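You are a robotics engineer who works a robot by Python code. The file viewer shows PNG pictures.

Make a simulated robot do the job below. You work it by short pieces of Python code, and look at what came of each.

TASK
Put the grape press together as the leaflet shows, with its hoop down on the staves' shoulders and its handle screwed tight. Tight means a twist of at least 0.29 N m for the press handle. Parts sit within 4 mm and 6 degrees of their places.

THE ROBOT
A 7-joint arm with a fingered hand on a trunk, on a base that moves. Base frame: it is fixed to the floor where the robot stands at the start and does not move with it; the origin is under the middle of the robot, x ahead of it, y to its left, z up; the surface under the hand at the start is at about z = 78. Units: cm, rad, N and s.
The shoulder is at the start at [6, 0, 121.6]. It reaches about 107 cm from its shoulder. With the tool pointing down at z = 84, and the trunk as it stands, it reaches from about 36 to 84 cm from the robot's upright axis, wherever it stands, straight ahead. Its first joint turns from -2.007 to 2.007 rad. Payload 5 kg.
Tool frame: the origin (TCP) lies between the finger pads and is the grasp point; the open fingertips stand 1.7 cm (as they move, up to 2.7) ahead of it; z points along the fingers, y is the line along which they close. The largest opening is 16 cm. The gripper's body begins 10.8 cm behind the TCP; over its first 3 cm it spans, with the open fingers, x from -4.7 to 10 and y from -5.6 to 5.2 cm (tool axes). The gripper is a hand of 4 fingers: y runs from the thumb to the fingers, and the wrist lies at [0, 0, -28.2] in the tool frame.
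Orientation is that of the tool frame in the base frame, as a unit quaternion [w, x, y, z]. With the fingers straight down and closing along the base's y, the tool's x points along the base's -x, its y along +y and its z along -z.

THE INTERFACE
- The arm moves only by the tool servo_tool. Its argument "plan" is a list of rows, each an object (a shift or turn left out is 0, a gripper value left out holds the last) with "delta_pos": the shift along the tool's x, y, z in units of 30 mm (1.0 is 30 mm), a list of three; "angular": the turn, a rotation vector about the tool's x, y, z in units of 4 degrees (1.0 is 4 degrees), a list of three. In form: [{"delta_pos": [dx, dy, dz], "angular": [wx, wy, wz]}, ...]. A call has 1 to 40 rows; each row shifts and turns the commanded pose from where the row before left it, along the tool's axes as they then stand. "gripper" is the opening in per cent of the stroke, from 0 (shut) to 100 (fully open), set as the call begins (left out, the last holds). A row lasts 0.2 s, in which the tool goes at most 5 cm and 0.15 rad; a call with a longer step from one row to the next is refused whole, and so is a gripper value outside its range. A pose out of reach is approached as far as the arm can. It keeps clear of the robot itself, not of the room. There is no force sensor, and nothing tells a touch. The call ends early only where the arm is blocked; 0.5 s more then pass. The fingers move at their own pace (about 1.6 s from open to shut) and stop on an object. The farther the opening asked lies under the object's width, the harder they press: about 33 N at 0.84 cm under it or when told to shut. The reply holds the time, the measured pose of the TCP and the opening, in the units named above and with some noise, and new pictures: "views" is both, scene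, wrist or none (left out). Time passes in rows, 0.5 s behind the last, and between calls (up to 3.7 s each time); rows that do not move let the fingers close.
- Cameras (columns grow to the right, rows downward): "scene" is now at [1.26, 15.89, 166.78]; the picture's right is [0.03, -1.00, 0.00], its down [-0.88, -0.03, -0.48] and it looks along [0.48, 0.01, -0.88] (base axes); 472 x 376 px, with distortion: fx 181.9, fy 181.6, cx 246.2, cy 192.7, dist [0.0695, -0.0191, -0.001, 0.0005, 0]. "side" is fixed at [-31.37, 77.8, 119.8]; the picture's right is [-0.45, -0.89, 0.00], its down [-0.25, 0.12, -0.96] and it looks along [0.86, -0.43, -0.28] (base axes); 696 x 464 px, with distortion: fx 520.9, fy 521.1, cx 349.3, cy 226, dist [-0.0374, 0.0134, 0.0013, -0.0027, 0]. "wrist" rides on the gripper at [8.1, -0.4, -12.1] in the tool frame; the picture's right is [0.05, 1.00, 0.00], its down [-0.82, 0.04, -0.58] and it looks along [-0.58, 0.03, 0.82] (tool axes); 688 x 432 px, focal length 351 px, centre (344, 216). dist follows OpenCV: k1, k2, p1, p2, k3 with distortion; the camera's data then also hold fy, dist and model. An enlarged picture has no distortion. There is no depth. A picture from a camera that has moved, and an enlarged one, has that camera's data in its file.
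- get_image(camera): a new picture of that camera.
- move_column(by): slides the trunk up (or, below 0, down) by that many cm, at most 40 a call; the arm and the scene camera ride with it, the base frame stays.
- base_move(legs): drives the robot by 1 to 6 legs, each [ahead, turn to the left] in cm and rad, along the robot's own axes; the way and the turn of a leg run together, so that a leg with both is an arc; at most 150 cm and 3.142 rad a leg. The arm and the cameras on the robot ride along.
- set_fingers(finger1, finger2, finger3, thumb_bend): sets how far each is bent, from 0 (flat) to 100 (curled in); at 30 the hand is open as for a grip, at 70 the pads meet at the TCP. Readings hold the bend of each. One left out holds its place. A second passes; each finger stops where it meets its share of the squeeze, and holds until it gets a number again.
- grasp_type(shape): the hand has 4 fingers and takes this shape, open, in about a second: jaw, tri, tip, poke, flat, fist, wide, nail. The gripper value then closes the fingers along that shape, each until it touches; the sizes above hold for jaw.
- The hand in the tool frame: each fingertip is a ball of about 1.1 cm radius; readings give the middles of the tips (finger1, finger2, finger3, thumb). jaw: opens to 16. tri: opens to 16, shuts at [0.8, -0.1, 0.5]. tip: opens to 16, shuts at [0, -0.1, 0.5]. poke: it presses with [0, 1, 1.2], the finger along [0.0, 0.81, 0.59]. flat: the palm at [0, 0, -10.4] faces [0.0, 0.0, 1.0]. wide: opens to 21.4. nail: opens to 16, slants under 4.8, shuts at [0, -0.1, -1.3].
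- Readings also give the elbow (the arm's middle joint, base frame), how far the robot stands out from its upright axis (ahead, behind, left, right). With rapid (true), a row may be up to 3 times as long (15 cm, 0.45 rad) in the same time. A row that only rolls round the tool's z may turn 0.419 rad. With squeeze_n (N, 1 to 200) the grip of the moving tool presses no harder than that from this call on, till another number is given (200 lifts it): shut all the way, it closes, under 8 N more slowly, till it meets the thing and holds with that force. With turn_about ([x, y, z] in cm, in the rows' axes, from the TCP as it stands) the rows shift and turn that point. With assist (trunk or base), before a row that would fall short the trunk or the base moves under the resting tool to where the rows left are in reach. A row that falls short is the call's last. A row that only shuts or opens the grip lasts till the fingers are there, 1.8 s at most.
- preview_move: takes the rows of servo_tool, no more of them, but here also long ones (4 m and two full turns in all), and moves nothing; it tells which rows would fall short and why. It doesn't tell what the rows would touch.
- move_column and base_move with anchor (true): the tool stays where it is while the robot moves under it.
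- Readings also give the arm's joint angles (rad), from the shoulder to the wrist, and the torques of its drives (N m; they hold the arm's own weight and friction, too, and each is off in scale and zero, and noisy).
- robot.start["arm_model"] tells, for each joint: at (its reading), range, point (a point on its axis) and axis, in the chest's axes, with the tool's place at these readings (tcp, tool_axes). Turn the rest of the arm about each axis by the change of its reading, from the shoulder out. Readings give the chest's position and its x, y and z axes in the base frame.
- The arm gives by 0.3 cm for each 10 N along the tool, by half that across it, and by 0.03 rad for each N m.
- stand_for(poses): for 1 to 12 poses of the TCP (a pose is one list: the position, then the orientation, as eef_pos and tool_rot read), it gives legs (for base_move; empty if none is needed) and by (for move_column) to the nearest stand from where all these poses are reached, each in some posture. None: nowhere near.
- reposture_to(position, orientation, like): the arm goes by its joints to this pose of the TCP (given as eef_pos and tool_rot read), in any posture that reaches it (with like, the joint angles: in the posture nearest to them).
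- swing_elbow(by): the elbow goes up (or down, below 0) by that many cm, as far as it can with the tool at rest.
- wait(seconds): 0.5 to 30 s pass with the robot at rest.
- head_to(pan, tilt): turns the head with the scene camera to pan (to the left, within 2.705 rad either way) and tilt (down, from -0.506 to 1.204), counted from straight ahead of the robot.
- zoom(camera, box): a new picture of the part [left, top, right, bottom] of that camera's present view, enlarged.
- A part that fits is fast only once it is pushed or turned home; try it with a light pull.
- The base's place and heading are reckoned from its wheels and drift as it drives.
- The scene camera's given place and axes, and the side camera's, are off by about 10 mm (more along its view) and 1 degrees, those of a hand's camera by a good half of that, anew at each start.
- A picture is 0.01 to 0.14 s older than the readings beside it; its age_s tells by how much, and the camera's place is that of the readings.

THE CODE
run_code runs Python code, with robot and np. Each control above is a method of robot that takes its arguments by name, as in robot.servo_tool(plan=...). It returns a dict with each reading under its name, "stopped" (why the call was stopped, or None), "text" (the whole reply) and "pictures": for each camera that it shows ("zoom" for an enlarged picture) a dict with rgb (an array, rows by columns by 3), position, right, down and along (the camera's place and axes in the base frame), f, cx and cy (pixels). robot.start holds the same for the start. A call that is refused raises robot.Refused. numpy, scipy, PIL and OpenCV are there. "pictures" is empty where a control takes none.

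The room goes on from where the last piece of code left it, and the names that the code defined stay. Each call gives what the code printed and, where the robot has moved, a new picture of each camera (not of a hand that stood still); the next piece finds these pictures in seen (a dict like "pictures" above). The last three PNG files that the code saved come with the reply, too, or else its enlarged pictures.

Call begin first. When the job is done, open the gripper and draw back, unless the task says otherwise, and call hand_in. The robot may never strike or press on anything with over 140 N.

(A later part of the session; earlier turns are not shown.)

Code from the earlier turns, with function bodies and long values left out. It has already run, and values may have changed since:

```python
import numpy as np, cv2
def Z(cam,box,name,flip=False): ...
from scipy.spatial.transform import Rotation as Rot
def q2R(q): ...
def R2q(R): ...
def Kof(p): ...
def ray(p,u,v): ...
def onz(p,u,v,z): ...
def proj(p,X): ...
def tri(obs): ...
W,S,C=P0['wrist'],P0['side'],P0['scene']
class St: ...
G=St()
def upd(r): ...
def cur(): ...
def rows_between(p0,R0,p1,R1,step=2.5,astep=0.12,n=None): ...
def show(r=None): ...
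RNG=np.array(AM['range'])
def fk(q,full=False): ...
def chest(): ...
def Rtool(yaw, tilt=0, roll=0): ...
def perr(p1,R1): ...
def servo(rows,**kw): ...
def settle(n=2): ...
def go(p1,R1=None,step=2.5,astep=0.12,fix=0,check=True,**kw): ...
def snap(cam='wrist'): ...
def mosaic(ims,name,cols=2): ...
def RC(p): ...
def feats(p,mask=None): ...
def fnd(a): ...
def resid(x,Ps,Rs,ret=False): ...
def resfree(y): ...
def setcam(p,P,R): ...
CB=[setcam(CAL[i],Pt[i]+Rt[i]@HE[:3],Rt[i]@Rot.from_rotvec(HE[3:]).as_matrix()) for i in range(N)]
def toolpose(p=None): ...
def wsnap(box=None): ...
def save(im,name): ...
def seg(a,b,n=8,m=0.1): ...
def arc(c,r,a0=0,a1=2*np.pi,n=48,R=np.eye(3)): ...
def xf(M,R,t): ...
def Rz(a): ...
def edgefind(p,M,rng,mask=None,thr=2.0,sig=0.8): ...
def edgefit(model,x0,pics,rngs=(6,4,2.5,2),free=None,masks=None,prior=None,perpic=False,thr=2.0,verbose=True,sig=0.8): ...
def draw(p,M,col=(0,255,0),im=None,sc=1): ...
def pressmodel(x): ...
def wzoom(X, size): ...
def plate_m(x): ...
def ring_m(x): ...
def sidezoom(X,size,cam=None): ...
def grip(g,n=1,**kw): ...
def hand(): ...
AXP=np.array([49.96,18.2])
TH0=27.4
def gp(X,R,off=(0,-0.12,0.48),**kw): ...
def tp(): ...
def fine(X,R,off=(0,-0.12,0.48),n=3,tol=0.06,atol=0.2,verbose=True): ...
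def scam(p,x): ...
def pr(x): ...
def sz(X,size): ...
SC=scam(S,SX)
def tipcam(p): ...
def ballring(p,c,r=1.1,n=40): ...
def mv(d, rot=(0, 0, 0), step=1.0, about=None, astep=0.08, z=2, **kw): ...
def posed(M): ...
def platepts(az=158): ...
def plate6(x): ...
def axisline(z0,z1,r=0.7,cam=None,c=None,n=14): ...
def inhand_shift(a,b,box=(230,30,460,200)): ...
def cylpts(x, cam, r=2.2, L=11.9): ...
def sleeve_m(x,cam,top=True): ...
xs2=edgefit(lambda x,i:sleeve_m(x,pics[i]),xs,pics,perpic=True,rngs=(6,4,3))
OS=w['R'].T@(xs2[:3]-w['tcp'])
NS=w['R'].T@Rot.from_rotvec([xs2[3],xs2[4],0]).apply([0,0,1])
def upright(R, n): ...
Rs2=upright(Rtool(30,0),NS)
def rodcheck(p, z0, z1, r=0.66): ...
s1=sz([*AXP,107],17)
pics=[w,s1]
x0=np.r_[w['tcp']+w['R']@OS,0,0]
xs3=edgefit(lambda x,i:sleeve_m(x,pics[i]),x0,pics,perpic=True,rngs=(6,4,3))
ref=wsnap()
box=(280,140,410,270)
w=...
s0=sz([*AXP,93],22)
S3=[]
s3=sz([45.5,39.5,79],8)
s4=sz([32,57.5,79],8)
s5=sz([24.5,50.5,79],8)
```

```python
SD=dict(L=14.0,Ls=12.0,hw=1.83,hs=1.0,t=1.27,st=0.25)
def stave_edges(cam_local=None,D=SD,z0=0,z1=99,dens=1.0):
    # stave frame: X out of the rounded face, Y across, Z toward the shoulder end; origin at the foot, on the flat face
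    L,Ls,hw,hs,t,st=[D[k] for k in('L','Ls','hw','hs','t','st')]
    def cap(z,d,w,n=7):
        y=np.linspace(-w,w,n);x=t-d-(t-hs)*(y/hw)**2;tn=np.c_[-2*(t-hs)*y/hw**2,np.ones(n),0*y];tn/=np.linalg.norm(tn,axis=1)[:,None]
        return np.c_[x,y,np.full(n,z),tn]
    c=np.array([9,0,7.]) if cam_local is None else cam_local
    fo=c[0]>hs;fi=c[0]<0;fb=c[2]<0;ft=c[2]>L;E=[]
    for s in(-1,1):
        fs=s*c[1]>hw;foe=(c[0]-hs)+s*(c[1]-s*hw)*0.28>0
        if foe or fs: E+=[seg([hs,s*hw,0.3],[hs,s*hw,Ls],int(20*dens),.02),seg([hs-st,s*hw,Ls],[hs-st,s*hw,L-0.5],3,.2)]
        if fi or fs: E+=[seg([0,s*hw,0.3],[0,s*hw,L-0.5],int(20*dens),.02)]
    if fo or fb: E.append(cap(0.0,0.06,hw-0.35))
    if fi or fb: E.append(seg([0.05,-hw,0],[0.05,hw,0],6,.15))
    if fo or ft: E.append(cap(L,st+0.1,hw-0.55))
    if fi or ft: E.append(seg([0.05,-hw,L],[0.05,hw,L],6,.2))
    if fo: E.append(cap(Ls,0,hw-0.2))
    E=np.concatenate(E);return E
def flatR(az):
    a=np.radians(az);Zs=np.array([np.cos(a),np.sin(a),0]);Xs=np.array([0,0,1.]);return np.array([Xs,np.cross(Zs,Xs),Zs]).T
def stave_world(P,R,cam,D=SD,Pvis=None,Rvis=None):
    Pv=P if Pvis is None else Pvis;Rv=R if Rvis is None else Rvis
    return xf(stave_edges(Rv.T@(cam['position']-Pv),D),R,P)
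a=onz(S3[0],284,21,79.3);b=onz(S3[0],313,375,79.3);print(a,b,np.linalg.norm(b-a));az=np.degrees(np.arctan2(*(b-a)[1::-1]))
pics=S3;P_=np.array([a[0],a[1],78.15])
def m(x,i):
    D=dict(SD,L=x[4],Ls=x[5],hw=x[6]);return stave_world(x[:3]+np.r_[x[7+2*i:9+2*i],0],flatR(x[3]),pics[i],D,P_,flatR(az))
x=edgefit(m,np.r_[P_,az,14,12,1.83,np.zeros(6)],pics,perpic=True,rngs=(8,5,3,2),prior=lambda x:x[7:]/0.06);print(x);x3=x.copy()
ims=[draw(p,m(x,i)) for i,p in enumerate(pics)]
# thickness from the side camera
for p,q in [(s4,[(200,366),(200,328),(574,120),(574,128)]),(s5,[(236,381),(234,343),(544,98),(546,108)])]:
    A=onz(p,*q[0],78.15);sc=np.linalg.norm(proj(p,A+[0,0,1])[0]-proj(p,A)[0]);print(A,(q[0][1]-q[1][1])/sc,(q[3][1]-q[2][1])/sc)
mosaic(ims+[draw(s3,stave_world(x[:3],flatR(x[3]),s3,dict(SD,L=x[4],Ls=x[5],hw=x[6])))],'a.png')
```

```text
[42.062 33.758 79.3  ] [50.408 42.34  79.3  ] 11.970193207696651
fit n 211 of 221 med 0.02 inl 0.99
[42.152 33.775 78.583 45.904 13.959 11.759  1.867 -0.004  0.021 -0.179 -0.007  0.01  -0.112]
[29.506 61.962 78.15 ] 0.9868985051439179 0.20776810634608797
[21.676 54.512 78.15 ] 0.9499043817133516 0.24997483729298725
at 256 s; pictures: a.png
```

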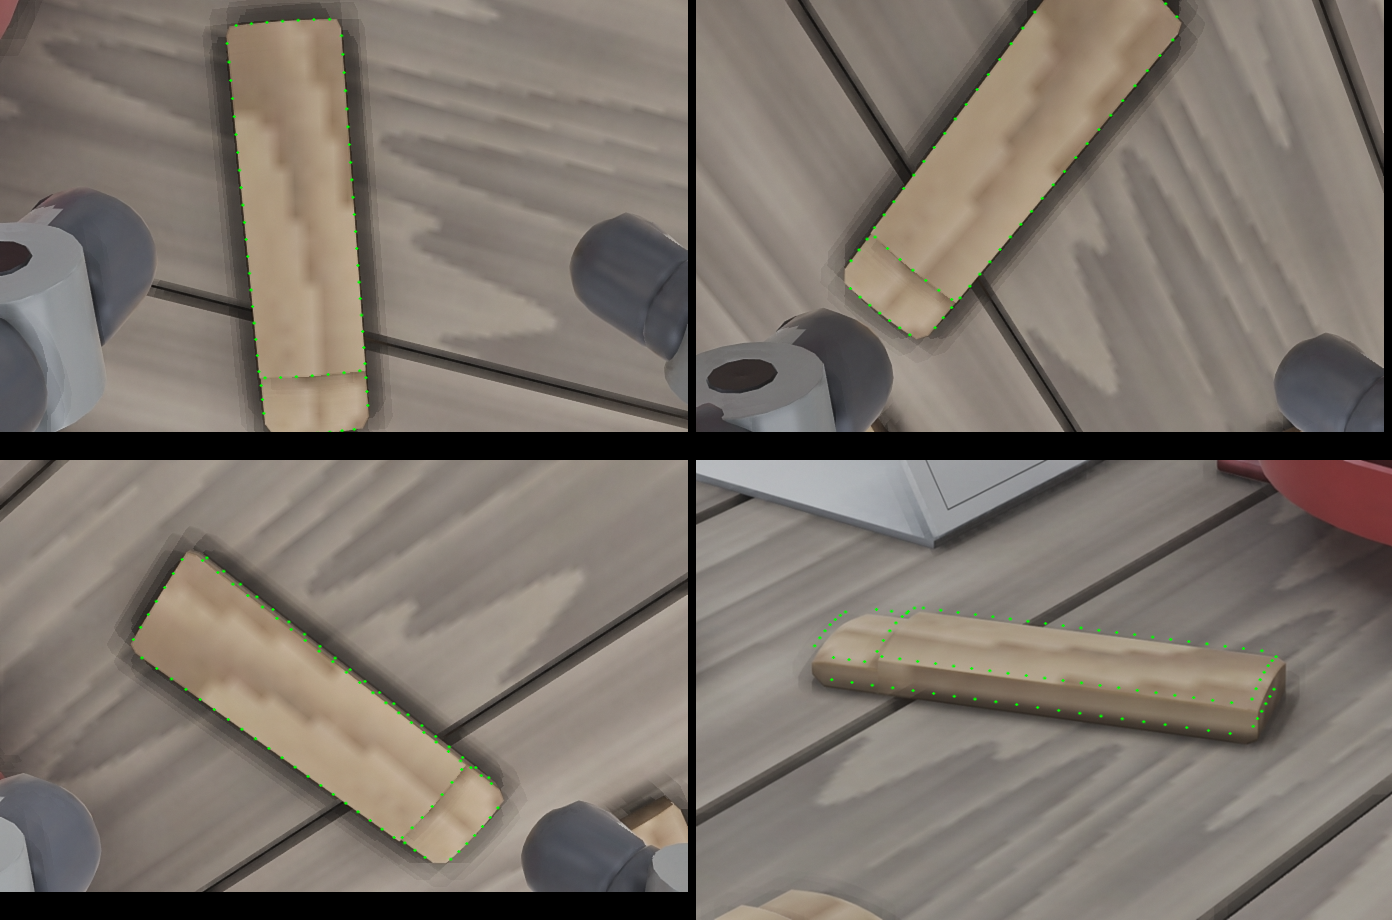

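```python
SD.update(L=14.08,Ls=11.86,hw=1.885,hs=1.03,t=1.3,st=0.25)
ZT=78.2
w=wsnap()
print('s2',onz(w,389,194,79.4),onz(w,374,283,79.2));print('s4',onz(w,590,103,79.4),onz(w,474,82,79.2));print('s1',onz(w,434,305,79.4),onz(w,526,307,79.2));print('hoop lugs',onz(w,494,150,80),onz(w,483,276,80))
print('table left edge',onz(w,668,0,ZT),onz(w,600,160,ZT),'back',onz(w,285,321,ZT),onz(w,520,334,ZT))
print('front edge',onz(CB[15],0,28,ZT),onz(CB[15],688,32,ZT),'right end',onz(CB[6],178,362,ZT),onz(CB[6],476,408,ZT))
print('leaflet',tri([(CB[4],171,396),(CB[6],458,403) ]) if 0 else '',tri([(CB[4],497,380),(SC,265,158)]),tri([(CB[0],338,401),(SC,377,141)]),tri([(CB[4],452,161),(SC,325,292)]),tri([(CB[4],179,181),(SC,424,243)]))
print('shelf',tri([(SC,600,153),(C,243,238)]))
def ik(P,R,q0,ch=None,iters=150,qpref=None):
    ch=np.array([0,0,121.57]) if ch is None else ch
    q=np.array(q0,float);P=np.array(P)-ch;mid=RNG.mean(1);half=(RNG[:,1]-RNG[:,0])/2
    for it in range(iters):
        p,Rt,pts,axs=fk(q,True);e=np.r_[(P-p)/30,Rot.from_matrix(R@Rt.T).as_rotvec()]
        if np.linalg.norm(e)<2e-3 and it>12: break
        J=np.r_[np.cross(axs,p-pts).T/30,axs.T];Ji=J.T@np.linalg.inv(J@J.T+2e-3*np.eye(6))
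        u=(q-mid)/half;dq=Ji@e*0.7+(np.eye(7)-Ji@J)@(-0.15*u**5-0.02*np.r_[0,0,q[2],0,0,0,0])
        dq*=min(1,0.4/(np.abs(dq).max()+1e-9));q=np.clip(q+dq,RNG[:,0],RNG[:,1])
    return q,np.linalg.norm(e),np.min(np.minimum(q-RNG[:,0],RNG[:,1]-q))
Q0=np.array([-0.3,0.4,0,1.7,-0.35,1.3,-2.0])
def ikbest(P,R,ch=None,n=6,seed=0):
    rs=np.random.RandomState(seed);best=None
    for k in range(n):
        q0=Q0.copy() if k==0 else np.r_[-np.arctan2(P[1],P[0]),0.5,rs.uniform(-1,1),1.6,rs.uniform(-2,2),rs.choice([-1.3,1.3]),rs.uniform(-2.5,2.5)]
        q,e,mg=ik(P,R,q0,ch,60)
        if e<6e-3 and (best is None or mg>best[1]): best=(q,mg)
    return best
for phi in (60,50,40):
    for k in range(8):
        az=TH0+45*k;R=Rtool(az,phi);X=np.r_[AXP+6.5*np.array([np.cos(np.radians(az)),np.sin(np.radians(az))]),95]
        out=[]
        for dz in (0,15):
            b=ikbest(X-R@[0,0,.5],R,np.array([0,0,121.57+dz]),5);out.append(None if b is None else (np.round(b[0],2).tolist(),round(b[1],2)))
        print(phi,round(az),out)
```

```text
s2 [52.419 49.486 79.4  ] [65.141 55.892 79.2  ]
s4 [30.661 62.787 79.4  ] [36.171 49.798 79.2  ]
s1 [63.605 65.902 79.4  ] [56.551 78.481 79.2  ]
hoop lugs [40.831 56.765 80.   ] [55.44  68.194 80.   ]
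table left edge [18.603 62.324 78.2  ] [34.459 70.292 78.2  ] back [79.203 48.491 78.2  ] [61.519 82.763 78.2  ]
front edge [ 51.587 -27.193  78.2  ] [11.493 49.749 78.2  ] right end [ 56.533 -39.27   78.2  ] [111.93  -14.485  78.2  ]
leaflet  (array([ 72.039,  44.307, 104.447]), [0.19523072032624433, 0.19523072032622452]) (array([ 91.381,   6.824, 104.234]), [0.0923706819480555, 0.09237068194805176]) (array([58.574, 37.361, 78.611]), [0.065236761130896, 0.06523676113090275]) (array([77.827, -0.13 , 78.164]), [0.06105130663668286, 0.06105130663665761])
shelf (array([ 15.43 ,  16.942, 110.964]), [0.680548590587819, 0.680548590587827])
60 27 [None, None]
60 72 [([-0.76, 1.26, -0.05, 0.96, -1.33, 2.37, -2.92], np.float64(0.08)), ([-0.74, 1.63, -0.04, 0.61, -1.31, 2.34, -2.88], np.float64(0.12))]
60 117 [([-0.96, 0.91, 0.05, 1.75, -1.4, 1.61, -2.46], np.float64(0.54)), ([-1.0, 1.25, 0.0, 1.56, -1.35, 1.47, -2.3], np.float64(0.7))]
60 162 [([-1.17, 0.7, -0.07, 2.46, -2.06, 1.18, -1.86], np.float64(0.1)), ([-1.33, 1.18, -0.19, 2.23, -2.08, 1.05, -1.51], np.float64(0.33))]
60 207 [None, ([0.17, 1.37, 0.21, 2.51, 0.25, -1.96, 1.68], np.float64(0.06))]
60 252 [([0.3, 0.72, -0.03, 2.32, 1.15, 1.26, -1.8], np.float64(0.25)), ([0.46, 1.16, 0.13, 2.11, 1.25, 1.08, -1.99], np.float64(0.46))]
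60 297 [([0.55, 1.07, 0.54, 1.58, -0.07, 1.49, -1.25], np.float64(0.98)), ([0.49, 1.38, 0.47, 1.38, -0.1, 1.39, -1.31], np.float64(1.18))]
60 342 [([0.07, 1.4, 0.52, 0.77, -1.03, 2.57, -2.01], np.float64(0.29)), None]
50 27 [([-0.38, 1.34, 0.14, 0.67, -1.29, 2.68, -2.71], np.float64(0.18)), None]
50 72 [([-0.67, 1.11, 0.07, 1.14, -1.17, 2.08, -2.66], np.float64(0.34)), ([-0.69, 1.42, 0.04, 0.94, -1.08, 1.93, -2.56], np.float64(0.45))]
50 117 [([-0.86, 0.8, 0.12, 1.83, -1.32, 1.45, -2.44], np.float64(0.57)), ([-0.92, 1.14, 0.04, 1.67, -1.29, 1.27, -2.24], np.float64(0.76))]
50 162 [([-1.04, 0.56, -0.03, 2.48, -2.0, 0.98, -1.95], np.float64(0.08)), ([-1.24, 1.06, -0.2, 2.3, -2.17, 0.88, -1.47], np.float64(0.27))]
50 207 [None, ([0.19, 1.21, 0.3, 2.55, 0.25, -1.6, 1.51], np.float64(0.01))]
50 252 [([0.19, 0.6, -0.06, 2.35, 1.2, 1.06, -1.61], np.float64(0.22)), ([0.39, 1.04, 0.14, 2.18, 1.4, 0.88, -1.91], np.float64(0.39))]
50 297 [([0.52, 0.95, 0.53, 1.68, -0.05, 1.32, -1.14], np.float64(0.89)), ([0.46, 1.26, 0.46, 1.52, -0.07, 1.17, -1.18], np.float64(1.05))]
50 342 [([0.09, 1.23, 0.47, 1.0, -0.77, 2.16, -1.74], np.float64(0.71)), ([0.02, 1.53, 0.4, 0.76, -0.73, 2.06, -1.77], np.float64(0.73))]
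40 27 [([-0.38, 1.14, 0.08, 0.98, -0.84, 2.13, -2.32], np.float64(0.68)), ([-0.4, 1.44, 0.05, 0.79, -0.73, 1.97, -2.24], np.float64(0.75))]
40 72 [([-0.6, 0.98, 0.14, 1.31, -1.03, 1.81, -2.5], np.float64(0.5)), ([-0.63, 1.27, 0.1, 1.18, -0.94, 1.61, -2.37], np.float64(0.63))]
40 117 [([-0.75, 0.71, 0.17, 1.89, -1.22, 1.28, -2.45], np.float64(0.56)), ([-0.84, 1.04, 0.06, 1.77, -1.21, 1.06, -2.22], np.float64(0.78))]
40 162 [([-0.89, 0.46, 0.02, 2.47, -1.87, 0.76, -2.1], np.float64(0.09)), ([-1.11, 0.95, -0.19, 2.33, -2.25, 0.7, -1.47], np.float64(0.24))]
40 207 [None, ([-0.49, 0.99, -0.15, 2.56, 0.21, -1.31, 2.03], np.float64(0.01))]
40 252 [([1.06, 0.83, 1.0, 2.36, 0.07, 0.25, -0.15], np.float64(0.21)), ([0.89, 1.19, 0.72, 2.22, 1.21, 0.03, -1.43], np.float64(0.35))]
40 297 [([0.47, 0.84, 0.53, 1.76, -0.07, 1.17, -1.01], np.float64(0.8)), ([0.42, 1.16, 0.46, 1.64, -0.07, 0.97, -1.03], np.float64(0.92))]
40 342 [([0.09, 1.08, 0.44, 1.21, -0.62, 1.84, -1.58], np.float64(1.02)), ([0.01, 1.34, 0.32, 1.06, -0.51, 1.67, -1.6], np.float64(1.02))]
at 256 s; pictures: none, as the robot has not moved
```

```python
NRM=np.array([np.cos(np.radians(27.5)),np.sin(np.radians(27.5))]);LAT=np.array([-NRM[1],NRM[0]])
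def uvec(az): return np.array([np.cos(np.radians(az)),np.sin(np.radians(az)),0.])
def fit_flat(pics,foot,az,rngs=(12,8,5,3,2),z=None,masks=None):
    z=ZT if z is None else z
    P_=np.r_[foot[:2],z];R_=flatR(az)
    m=lambda x,i:stave_world(np.r_[x[:2],z],flatR(x[2]),pics[i],SD,P_,R_)
    x=edgefit(m,np.r_[foot[:2],az],pics,perpic=True,rngs=rngs,masks=masks)
    return np.r_[x[:2],z],x[2],[draw(p,m(x,i)) for i,p in enumerate(pics)]
def blob_stave(p,X,az_hint):
    # rough pose of a flat stave near X from its colour
    hsv=cv2.cvtColor(cv2.GaussianBlur(p['rgb'],(5,5),0),cv2.COLOR_RGB2HSV).astype(int)
    m=((hsv[...,1]>62)&(hsv[...,0]>=10)&(hsv[...,0]<=25)&(hsv[...,2]>95)).astype(np.uint8)
    m=cv2.morphologyEx(m,cv2.MORPH_OPEN,np.ones((5,5)));m=cv2.morphologyEx(m,cv2.MORPH_CLOSE,np.ones((7,7)))
    n,lab,st,cen=cv2.connectedComponentsWithStats(m);u=proj(p,X)[0]
    ks=[k for k in range(1,n) if st[k,4]>400];k=min(ks,key=lambda k:np.linalg.norm(cen[k]-u))
    c=max(cv2.findContours((lab==k).astype(np.uint8),cv2.RETR_EXTERNAL,cv2.CHAIN_APPROX_NONE)[0],key=len)[::3,0]
    Wd=np.array([onz(p,a,b,ZT+1.0)[:2] for a,b in c],np.float32);(cx,cy),(a,b),an=cv2.minAreaRect(Wd)
    if a<b: a,b,an=b,a,an+90
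    an=an+180*np.round((az_hint-an)/180);print('blob',round(cx,2),round(cy,2),round(a,2),round(b,2),round(an,1))
    return np.array([cx,cy,ZT])-uvec(an)*SD['L']/2,an
upd(robot.grasp_type(shape='jaw'));grip(42)
go([30,48,100],Rtool(120,0));go([25,50,94],Rtool(120,20));settle();show()
w=wzoom([25,50,79],19);f,az=blob_stave(w,[25,50,79],-60);f,az,ims=fit_flat([w],f,az);print(f,az);save(ims[0],'a.png')
```

```text
{'t': 264.8, 'eef_pos': [24.99, 50.0, 94.0], 'tool_rot': [0.086, 0.852, -0.493, 0.153], 'width': 6.77, 'joint angles': [-1.005, 0.84, 0.466, 1.6, -1.018, 1.349, -2.285], 'stopped': None}
blob 25.94 49.47 14.28 3.85 -62.6
fit n 67 of 67 med 0.26 inl 0.9
[22.741 55.672 78.2  ] -62.709248441404554
at 265 s; pictures: scene, wrist, side, a.png
```

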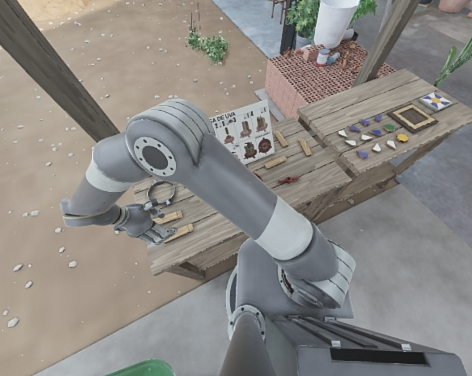

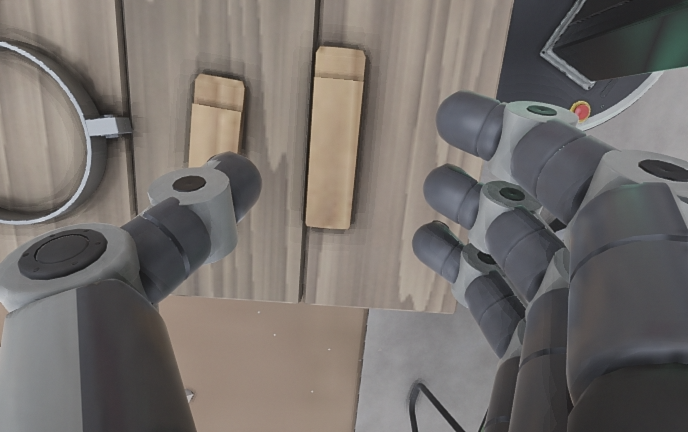

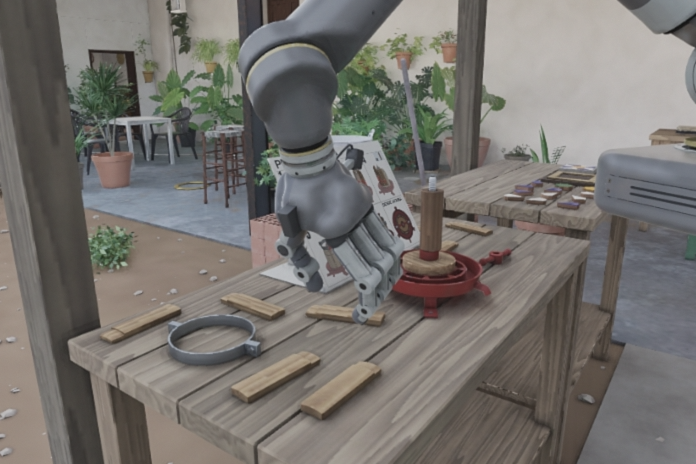

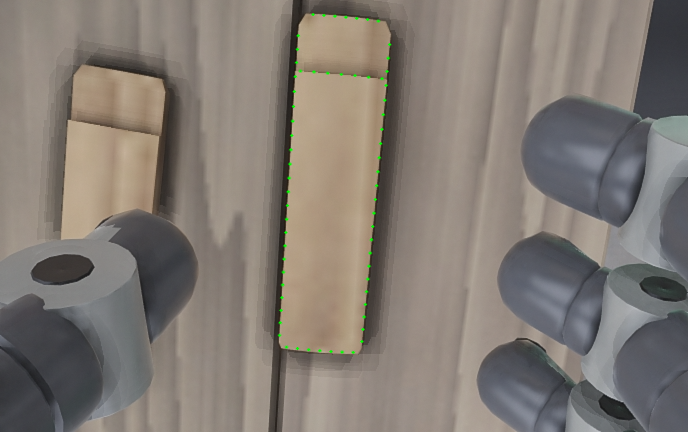

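```python
def jac(q):
    p,Rt,pts,axs=fk(q,True);return np.r_[np.cross(axs,p-pts).T/100,axs.T]
def torq(n=3):
    T=[]
    for i in range(n): T.append(settle(1)['joint torques'])
    return np.mean(T,0)
def fz(dT):
    # upward force on the hand that fits a change of the drive torques
    J=jac(G.last['joint angles'])[2];wt=np.array([0,1,0.5,1,1,1,0]);return -float((J*wt)@dT/((J*wt)@J))
grip(33);hand()
Rg=Rtool(az+180,0);Xc=f+uvec(az)*6.8
gp(np.r_[Xc[:2],83],Rg,off=(0,-.12,0));gp(np.r_[Xc[:2],81],Rg,off=(0,-.12,0),step=1);fine(np.r_[Xc[:2],81],Rg,off=(0,-.12,0),n=2)
mv([0,0,-0.4]);T0=torq();ims=[]
for i in range(9):
    mv([0,0,-0.1]);T=torq(2);P,R=tp();print(round(P[2],2),G.last['eef_pos'][2],round(fz(T-T0),1),T-T0,[t[2] for t in G.last['fingertips']])
    if fz(T-T0)>7: break
save(sz(Xc,8),'a.png')
```

```text
jaw w 5.25 bend [57.0, 57.0, 57.0, 57.0] [[3.0, 3.74, 0.62], [-0.01, 3.71, 0.61], [-3.0, 3.58, 0.61], [0.05, -3.85, 0.43]]
fine 2 [-0.001  0.032 -0.118] [ 0.142 -0.172 -0.201]
80.5 80.45 -0.1 [ 0.073 -0.127 -0.26   0.048  0.013 -0.03   0.002] [0.62, 0.61, 0.61, 0.43]
80.38 80.38 -0.4 [ 0.093 -0.297 -0.095  0.143  0.018  0.01   0.017] [0.62, 0.61, 0.61, 0.43]
80.38 80.38 -0.1 [ 0.018 -0.162 -0.15   0.168  0.013  0.01  -0.008] [0.62, 0.61, 0.61, 0.43]
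80.12 80.02 -0.7 [ 0.118 -0.487 -0.095  0.143 -0.007  0.    -0.008] [0.62, 0.61, 0.61, 0.43]
80.12 80.02 -0.3 [ 0.053 -0.257 -0.02   0.218 -0.022  0.005 -0.013] [0.62, 0.61, 0.61, 0.43]
79.97 79.95 -0.7 [-0.097 -0.477 -0.07   0.148 -0.007 -0.01   0.017] [0.62, 0.61, 0.61, 0.43]
79.96 80.01 -0.4 [ 0.158 -0.297 -0.01   0.138 -0.012  0.015  0.002] [0.62, 0.61, 0.61, 0.43]
79.93 79.94 1.1 [-0.252  0.388 -0.25   0.603  0.033 -0.02  -0.013] [0.62, 0.61, 0.61, 0.43]
79.91 79.96 2.6 [ 0.143  0.913 -1.295  1.018 -0.087  0.065  0.042] [0.62, 0.61, 0.61, 0.43]
at 284 s; pictures: scene, wrist, side, a.png
```

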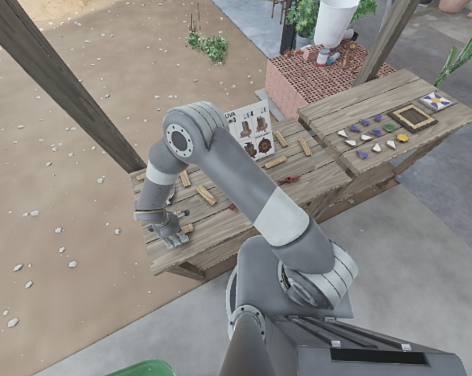

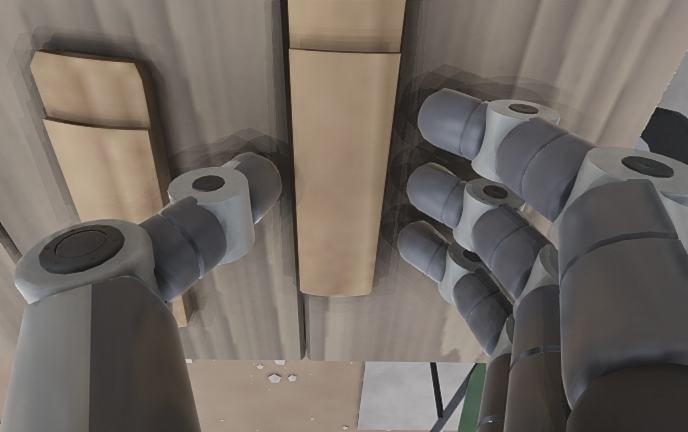

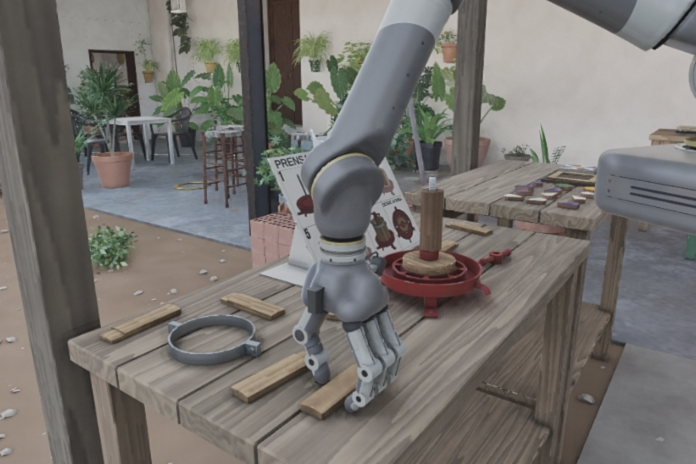

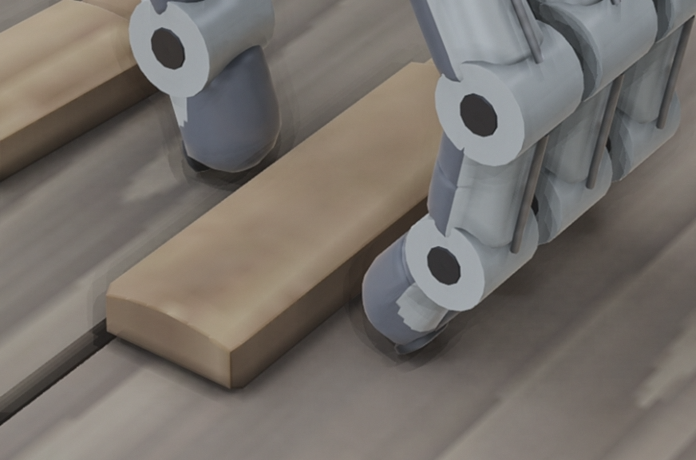

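```python
mv([0,0,0.3]);print(tp()[0],fz(torq(2)-T0))
grip(0,squeeze_n=10);hand();settle(4);hand();s1=sz(Xc,8)
mv([0,0,1.5],step=0.5);hand();s2=sz(Xc,8)
mosaic([s1['rgb'],s2['rgb']],'a.png')
```

```text
[25.757 49.357 79.937] 0.159573119031042
jaw w 3.36 bend [62.0, 62.0, 63.0, 61.0] [[3.03, 2.64, 0.61], [-0.01, 2.57, 0.57], [-3.03, 2.51, 0.59], [-0.07, -3.07, 0.46]]
jaw w 3.36 bend [63.0, 63.0, 63.0, 61.0] [[3.0, 2.57, 0.56], [-0.03, 2.52, 0.54], [-3.03, 2.51, 0.59], [-0.07, -3.07, 0.46]]
jaw w 1.22 bend [68.0, 68.0, 68.0, 66.0] [[2.97, 1.35, 0.62], [0.06, 1.47, 0.6], [-3.04, 1.56, 0.61], [-0.1, -2.07, 0.3]]
at 289 s; pictures: scene, wrist, side, a.png
```

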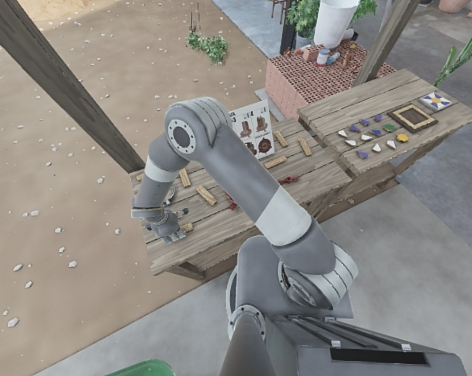

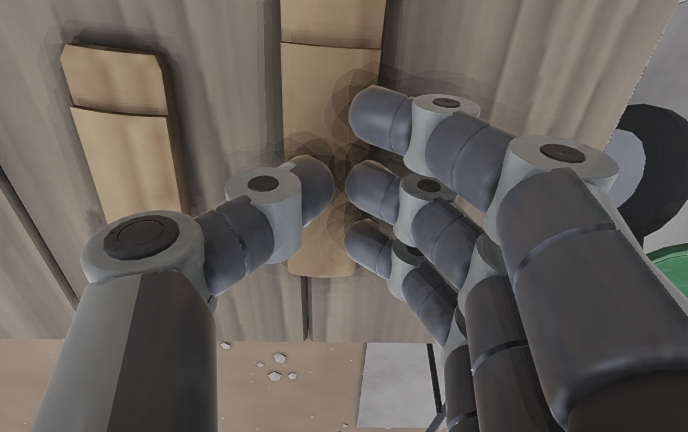

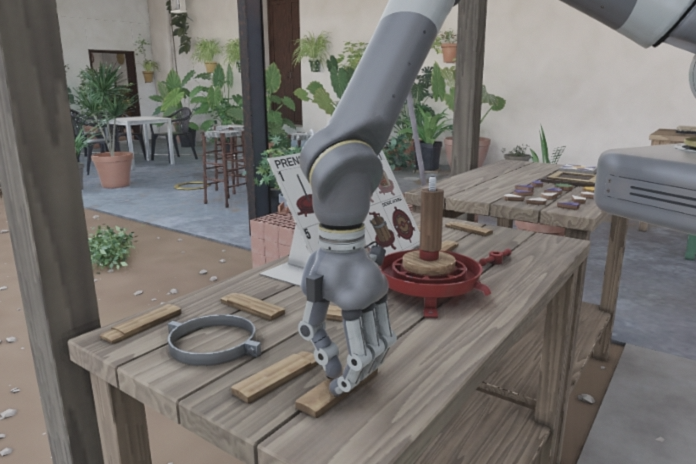

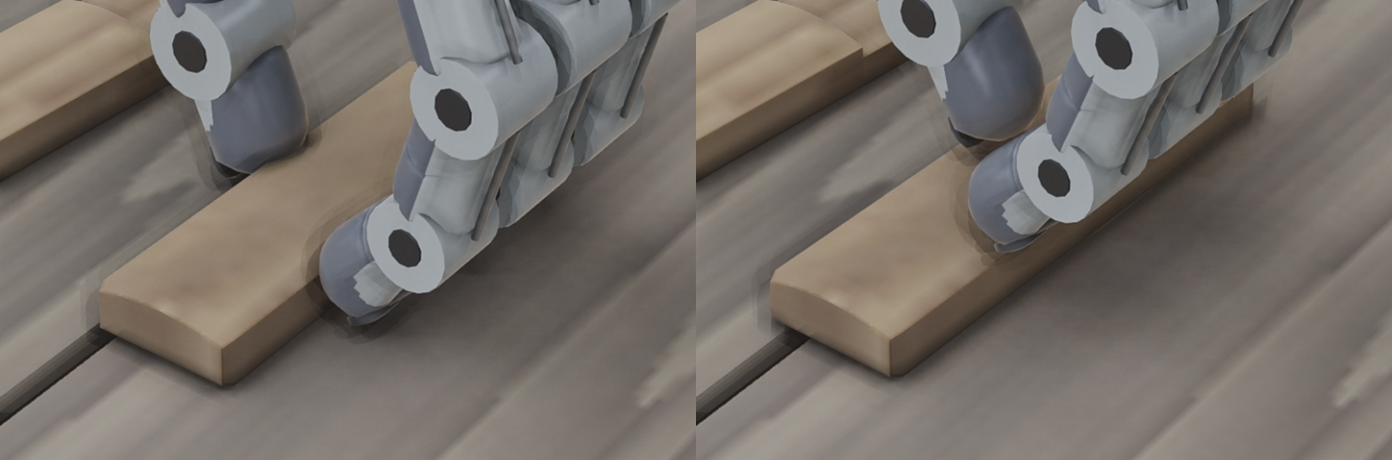

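```python
mv([0,0,6],step=1.5,squeeze_n=200);upd(robot.grasp_type(shape='nail'));grip(29);hand()
w=wsnap([200,0,500,300]);f,az,ims=fit_flat([w],f,az,rngs=(16,10,5,3,2));print(f,az)
def touchdown(zmin,step=0.12,thr=1.5,nmax=14,verbose=False):
    T0=torq(3)
    for i in range(nmax):
        mv([0,0,-step],z=1);F=fz(torq(1)-T0);z=G.last['eef_pos'][2]
        if verbose: print(z,round(F,1))
        if F>thr:
            F=fz(torq(2)-T0)
            if F>thr: break
        if z<zmin: print('no touch by',z);break
    print('touch: steps',i+1,'F',round(F,1),'tcp',tp()[0]);return T0
Rg=Rtool(az+180,0);Xc=f+uvec(az)*6.8
ft=np.array(G.last['fingertips']);mid=(ft[1]+ft[3])/2;print(mid)
gp(np.r_[Xc[:2],81.5],Rg,off=mid,step=1.2);fine(np.r_[Xc[:2],81.5],Rg,off=mid,n=2);mv([0,0,-1.5],step=0.6)
T0=touchdown(77.6)
s1=sz(Xc,8);w=wsnap([220,100,470,260]);mosaic([s1['rgb'],w['rgb']],'a.png')
```

```text
nail w 4.63 bend [3.0, 64.0, 3.0, 50.0] [[3.04, 12.39, -1.38], [0.03, 3.2, -1.14], [-2.99, 12.16, -1.18], [-0.01, -3.67, -1.33]]
fit n 58 of 73 med 0.29 inl 0.91
[23.477 56.132 78.2  ] -64.42451963377907
[ 0.01  -0.235 -1.235]
fine 2 [-0.128  0.07   0.009] [-0.086  0.235  0.132]
touch: steps 8 F 2.0 tcp [26.238 49.811 77.892]
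at 308 s; pictures: scene, wrist, side, a.png
```

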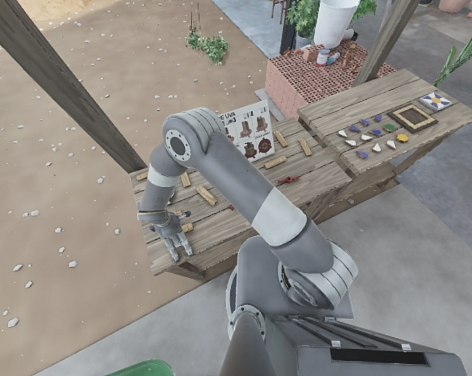

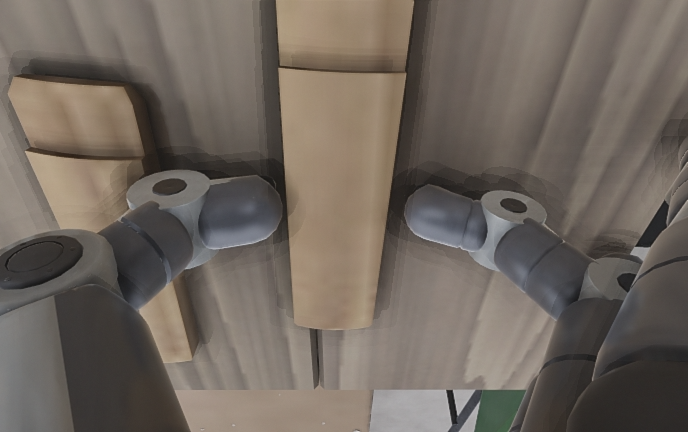

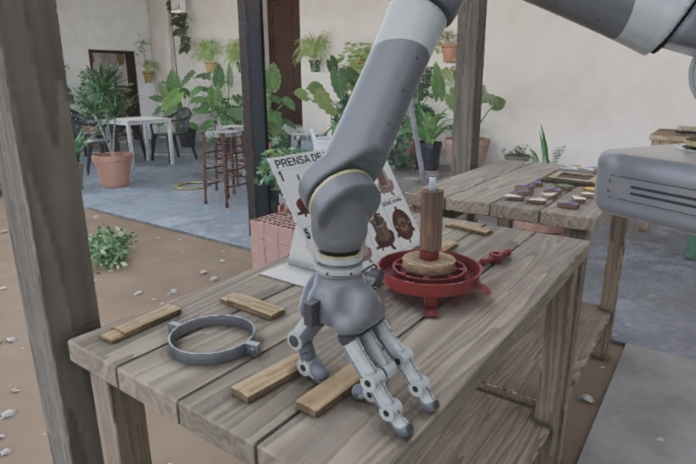

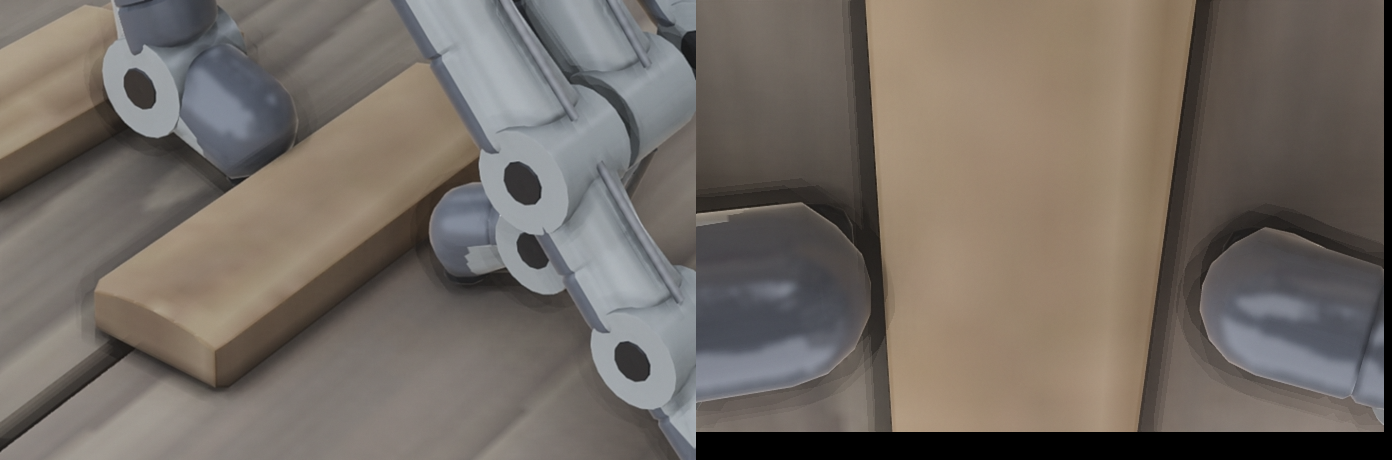

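```python
P,R=tp()
mv([0,0,0.14],rot=-1.2*R[:,0],about=P+R@mid);print(tp()[0],fz(torq(2)-T0))
grip(0,squeeze_n=5);hand();settle(4);hand()
servo([{'delta_pos':[0,0,0]}]*3,squeeze_n=12);hand();s1=sz(Xc,8)
mv([0,0,1.5],step=0.5);hand();s2=sz(Xc,8)
mosaic([s1['rgb'],s2['rgb']],'a.png')
```

```text
[26.19  49.852 78.014] -1.0500244920135724
nail w 3.33 bend [10.0, 67.0, 9.0, 51.0] [[2.97, 11.43, -0.79], [0.01, 2.59, -1.17], [-2.98, 11.44, -0.63], [-0.03, -3.08, -1.4]]
nail w 3.3 bend [16.0, 67.0, 13.0, 51.0] [[2.95, 10.87, -0.22], [-0.05, 2.73, -1.24], [-2.93, 10.97, -0.2], [-0.02, -3.01, -1.39]]
nail w 3.22 bend [17.0, 68.0, 14.0, 51.0] [[2.99, 10.67, -0.21], [-0.03, 2.66, -1.18], [-3.03, 10.77, -0.21], [-0.02, -3.01, -1.39]]
nail w 3.21 bend [27.0, 68.0, 15.0, 51.0] [[3.09, 9.47, 0.49], [-0.03, 2.66, -1.18], [-3.1, 10.68, -0.1], [-0.02, -3.01, -1.39]]
at 313 s; pictures: scene, wrist, side, a.png
```

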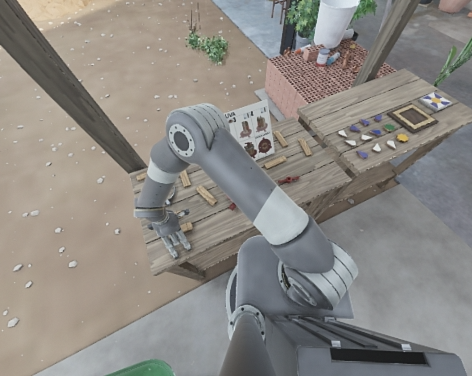

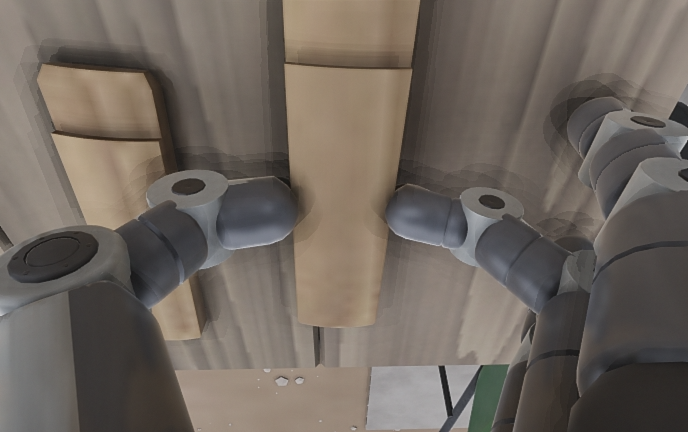

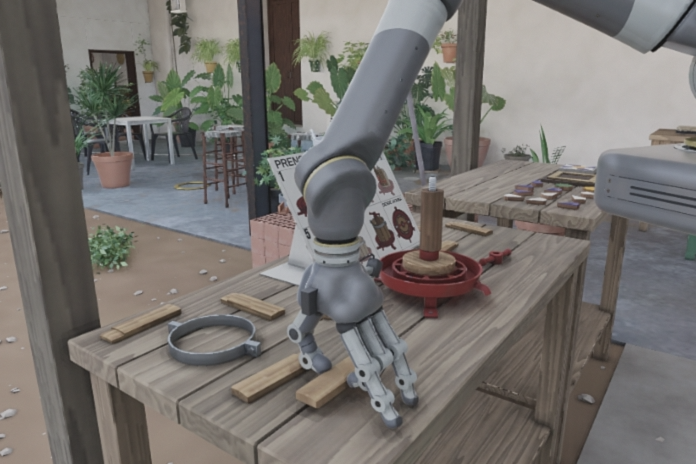

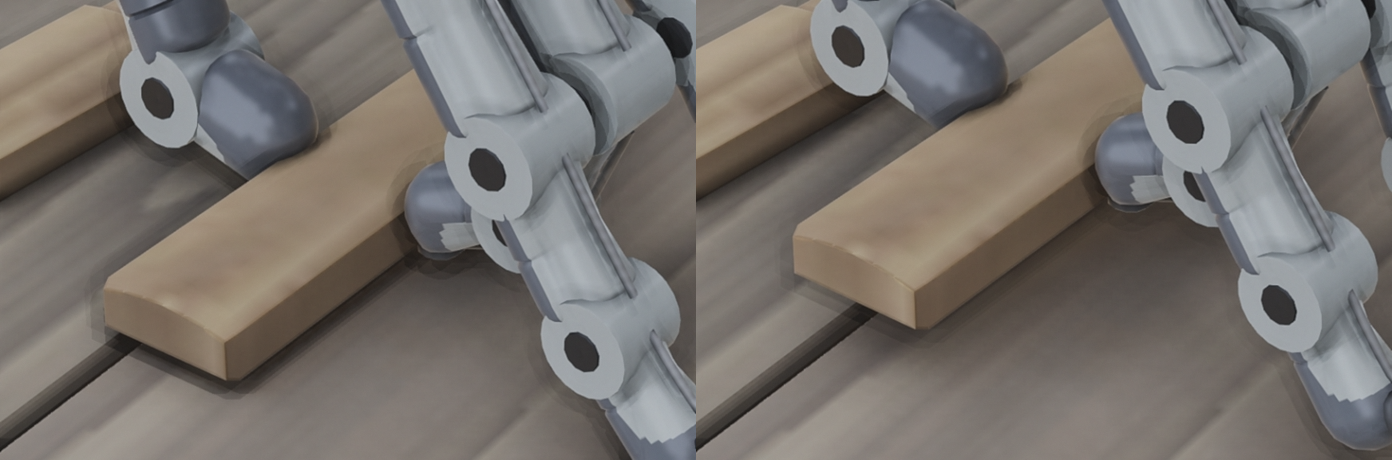

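```python
def tb(n,l,z): return np.r_[n*NRM+l*LAT,z]
for l in (42,35,28,-35,-42,-50):
    for th in (75,65):
        R=Rtool(207.5,th);X=tb(31.2,l,78.9);out=[]
        for dz in (0,-15):
            rs=np.random.RandomState(1);sol=[]
            for k in range(10):
                q0=np.r_[-np.sign(l)*rs.uniform(0.5,1.8),rs.uniform(.5,1.5),rs.uniform(-1,1),1.8,rs.uniform(-2,2),rs.choice([-1.3,1.3]),rs.uniform(-2.5,2.5)]
                q,e,mg=ik(X-R@[0,0,.5],R,q0,np.array([0,0,121.57+dz]),50)
                if e<6e-3: sol.append((round(float(mg),2),np.round(q,2).tolist()))
            sol.sort(reverse=True);pos=[s for s in sol if s[1][5]>0][:1];neg=[s for s in sol if s[1][5]<0][:1]
            print(l,th,dz,pos,neg)
for k in range(8):
    A=TH0+45*k;R=Rtool(A+180,-20);X=np.r_[AXP,95]+6.8*uvec(A)
    q,e,mg=ik(X,R,np.r_[Q0[:6],np.radians(-((A+180+275)%360-275))-1.8]);print(round(A),q,round(e,3),round(mg,2))
r=upd(robot.head_to(pan=0.9,tilt=1.1));a=r['pictures']['scene']['rgb']
r=upd(robot.head_to(pan=-0.9,tilt=1.1));b=r['pictures']['scene']['rgb'];upd(robot.head_to(pan=0.03,tilt=1.068));mosaic([a,b],'a.png');hand()
```

```text
42 75 0 [(0.04, [-1.91, 1.39, 0.19, 1.71, -2.23, 1.79, -2.19])] [(0.29, [-1.67, 1.47, 0.44, 1.71, 1.99, -2.15, 2.2])]
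42 75 -15 [(0.11, [-1.84, 1.02, 0.27, 1.99, -2.22, 1.85, -2.32])] [(0.28, [-1.67, 1.08, 0.46, 1.99, 2.11, -2.07, 2.09])]
42 65 0 [(0.14, [-1.82, 1.28, 0.25, 1.82, -2.2, 1.63, -2.15])] [(0.4, [-1.56, 1.38, 0.52, 1.82, 1.87, -1.98, 2.06])]
42 65 -15 [(0.23, [-1.73, 0.92, 0.36, 2.05, -2.14, 1.68, -2.32])] [(0.5, [-1.28, 1.2, 0.87, 2.05, 2.09, -2.36, 2.12])]
35 75 0 [(0.06, [-1.89, 1.38, 0.18, 1.9, -2.27, 1.82, -2.03])] [(0.29, [-1.67, 1.44, 0.38, 1.9, 2.01, -2.14, 2.38])]
35 75 -15 [(0.14, [-1.81, 0.99, 0.28, 2.19, -2.24, 1.87, -2.17])] [(0.29, [-1.66, 1.04, 0.43, 2.19, 2.12, -2.06, 2.25])]
35 65 0 [(0.16, [-1.8, 1.26, 0.23, 2.01, -2.26, 1.64, -1.98])] [(0.42, [-1.54, 1.36, 0.47, 2.01, 1.87, -2.0, 2.24])]
35 65 -15 [(0.26, [-1.69, 0.88, 0.37, 2.25, -2.18, 1.69, -2.17])] [(0.32, [-1.52, 0.94, 0.55, 2.25, 2.01, -1.89, 2.07])]
28 75 0 [(0.07, [-1.89, 1.4, 0.17, 2.06, -2.31, 1.84, -1.86])] [(0.28, [-1.68, 1.45, 0.32, 2.06, 2.02, -2.14, 2.56])]
28 75 -15 [(0.16, [-1.8, 0.99, 0.28, 2.36, -2.28, 1.89, -2.01])] [(0.2, [-1.67, 1.03, 0.39, 2.36, 2.12, -2.06, 2.42])]
28 65 0 [(0.16, [-1.79, 1.28, 0.21, 2.17, -2.32, 1.67, -1.81])] [(0.39, [-1.53, 1.36, 0.41, 2.17, 1.86, -2.02, 2.42])]
28 65 -15 [(0.13, [-1.67, 0.86, 0.36, 2.43, -2.24, 1.7, -2.01])] [(0.13, [-1.51, 0.92, 0.51, 2.43, 1.98, -1.88, 2.23])]
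-35 75 0 [(0.53, [1.16, 1.37, 0.01, 2.03, 1.13, 1.54, -2.29])] [(0.53, [1.13, 1.37, -0.02, 2.03, -1.08, -1.58, 1.76])]
-35 75 -15 [(0.24, [0.96, 0.96, -0.17, 2.33, 1.08, 1.75, -2.25])] [(0.24, [1.49, 1.0, 0.31, 2.33, -1.4, -1.2, 1.78])]
-35 65 0 [(0.43, [1.07, 1.25, -0.02, 2.14, 1.3, 1.38, -2.23])] [(0.43, [1.44, 1.3, 0.28, 2.14, -1.39, -0.95, 1.55])]
-35 65 -15 [(0.17, [0.79, 0.84, -0.29, 2.4, 1.2, 1.62, -2.11])] [(0.17, [1.44, 0.85, 0.33, 2.4, -1.38, -1.03, 1.79])]
-42 75 0 [(0.7, [1.07, 1.36, -0.06, 1.87, 1.1, 1.64, -2.15])] [(0.7, [1.14, 1.36, 0.0, 1.87, -1.14, -1.55, 1.94])]
-42 75 -15 [(0.42, [0.91, 0.98, -0.23, 2.15, 1.05, 1.81, -2.1])] [(0.42, [1.46, 1.01, 0.33, 2.15, -1.46, -1.23, 1.98])]
-42 65 0 [(0.6, [0.98, 1.24, -0.1, 1.97, 1.24, 1.47, -2.06])] [(0.6, [1.16, 1.24, 0.06, 1.97, -1.23, -1.26, 1.85])]
-42 65 -15 [(0.36, [0.76, 0.87, -0.34, 2.21, 1.15, 1.66, -1.95])] [(0.36, [1.41, 0.87, 0.33, 2.21, -1.48, -1.06, 2.0])]
-50 75 0 [(0.92, [1.02, 1.39, -0.12, 1.64, 1.08, 1.7, -1.97])] [(0.8, [1.15, 1.38, 0.02, 1.64, -1.21, -1.54, 2.14])]
-50 75 -15 [(0.65, [0.85, 1.05, -0.32, 1.91, 1.04, 1.9, -1.96])] [(0.65, [1.19, 1.01, 0.06, 1.91, -1.26, -1.52, 2.24])]
-50 65 0 [(0.82, [0.92, 1.28, -0.19, 1.74, 1.19, 1.56, -1.88])] [(0.82, [1.07, 1.27, -0.03, 1.74, -1.23, -1.37, 2.1])]
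-50 65 -15 [(0.6, [0.74, 0.95, -0.4, 1.97, 1.11, 1.72, -1.8])] [(0.6, [1.36, 0.93, 0.3, 1.97, -1.57, -1.11, 2.23])]
27 [-0.426  0.849 -0.017  1.434 -0.42   1.429  1.101] 0.0 1.13
72 [-0.645  0.756 -0.053  1.619 -0.545  1.24   0.691] 0.0 0.95
117 [-0.831  0.569 -0.115  1.993 -0.645  0.836  0.376] 0.0 0.57
162 [-1.01   0.393 -0.348  2.373 -0.748  0.304 -0.002] 0.0 0.19
207 [-0.183  0.298  0.172  2.524  0.134 -0.025 -1.832] 0.0 0.04
252 [ 0.625  0.541  0.766  2.3   -0.217  0.358 -2.765] 0.001 0.24
297 [-0.081  0.611 -0.013  1.905  0.198  0.96   2.134] 0.0 0.66
342 [-0.221  0.787 -0.003  1.557 -0.172  1.309  1.615] 0.0 1.01
nail w 3.21 bend [27.0, 68.0, 15.0, 51.0] [[3.1, 9.4, 0.58], [-0.03, 2.66, -1.18], [-3.1, 10.68, -0.1], [-0.02, -3.01, -1.39]]
at 319 s; pictures: scene, wrist, side, a.png
```

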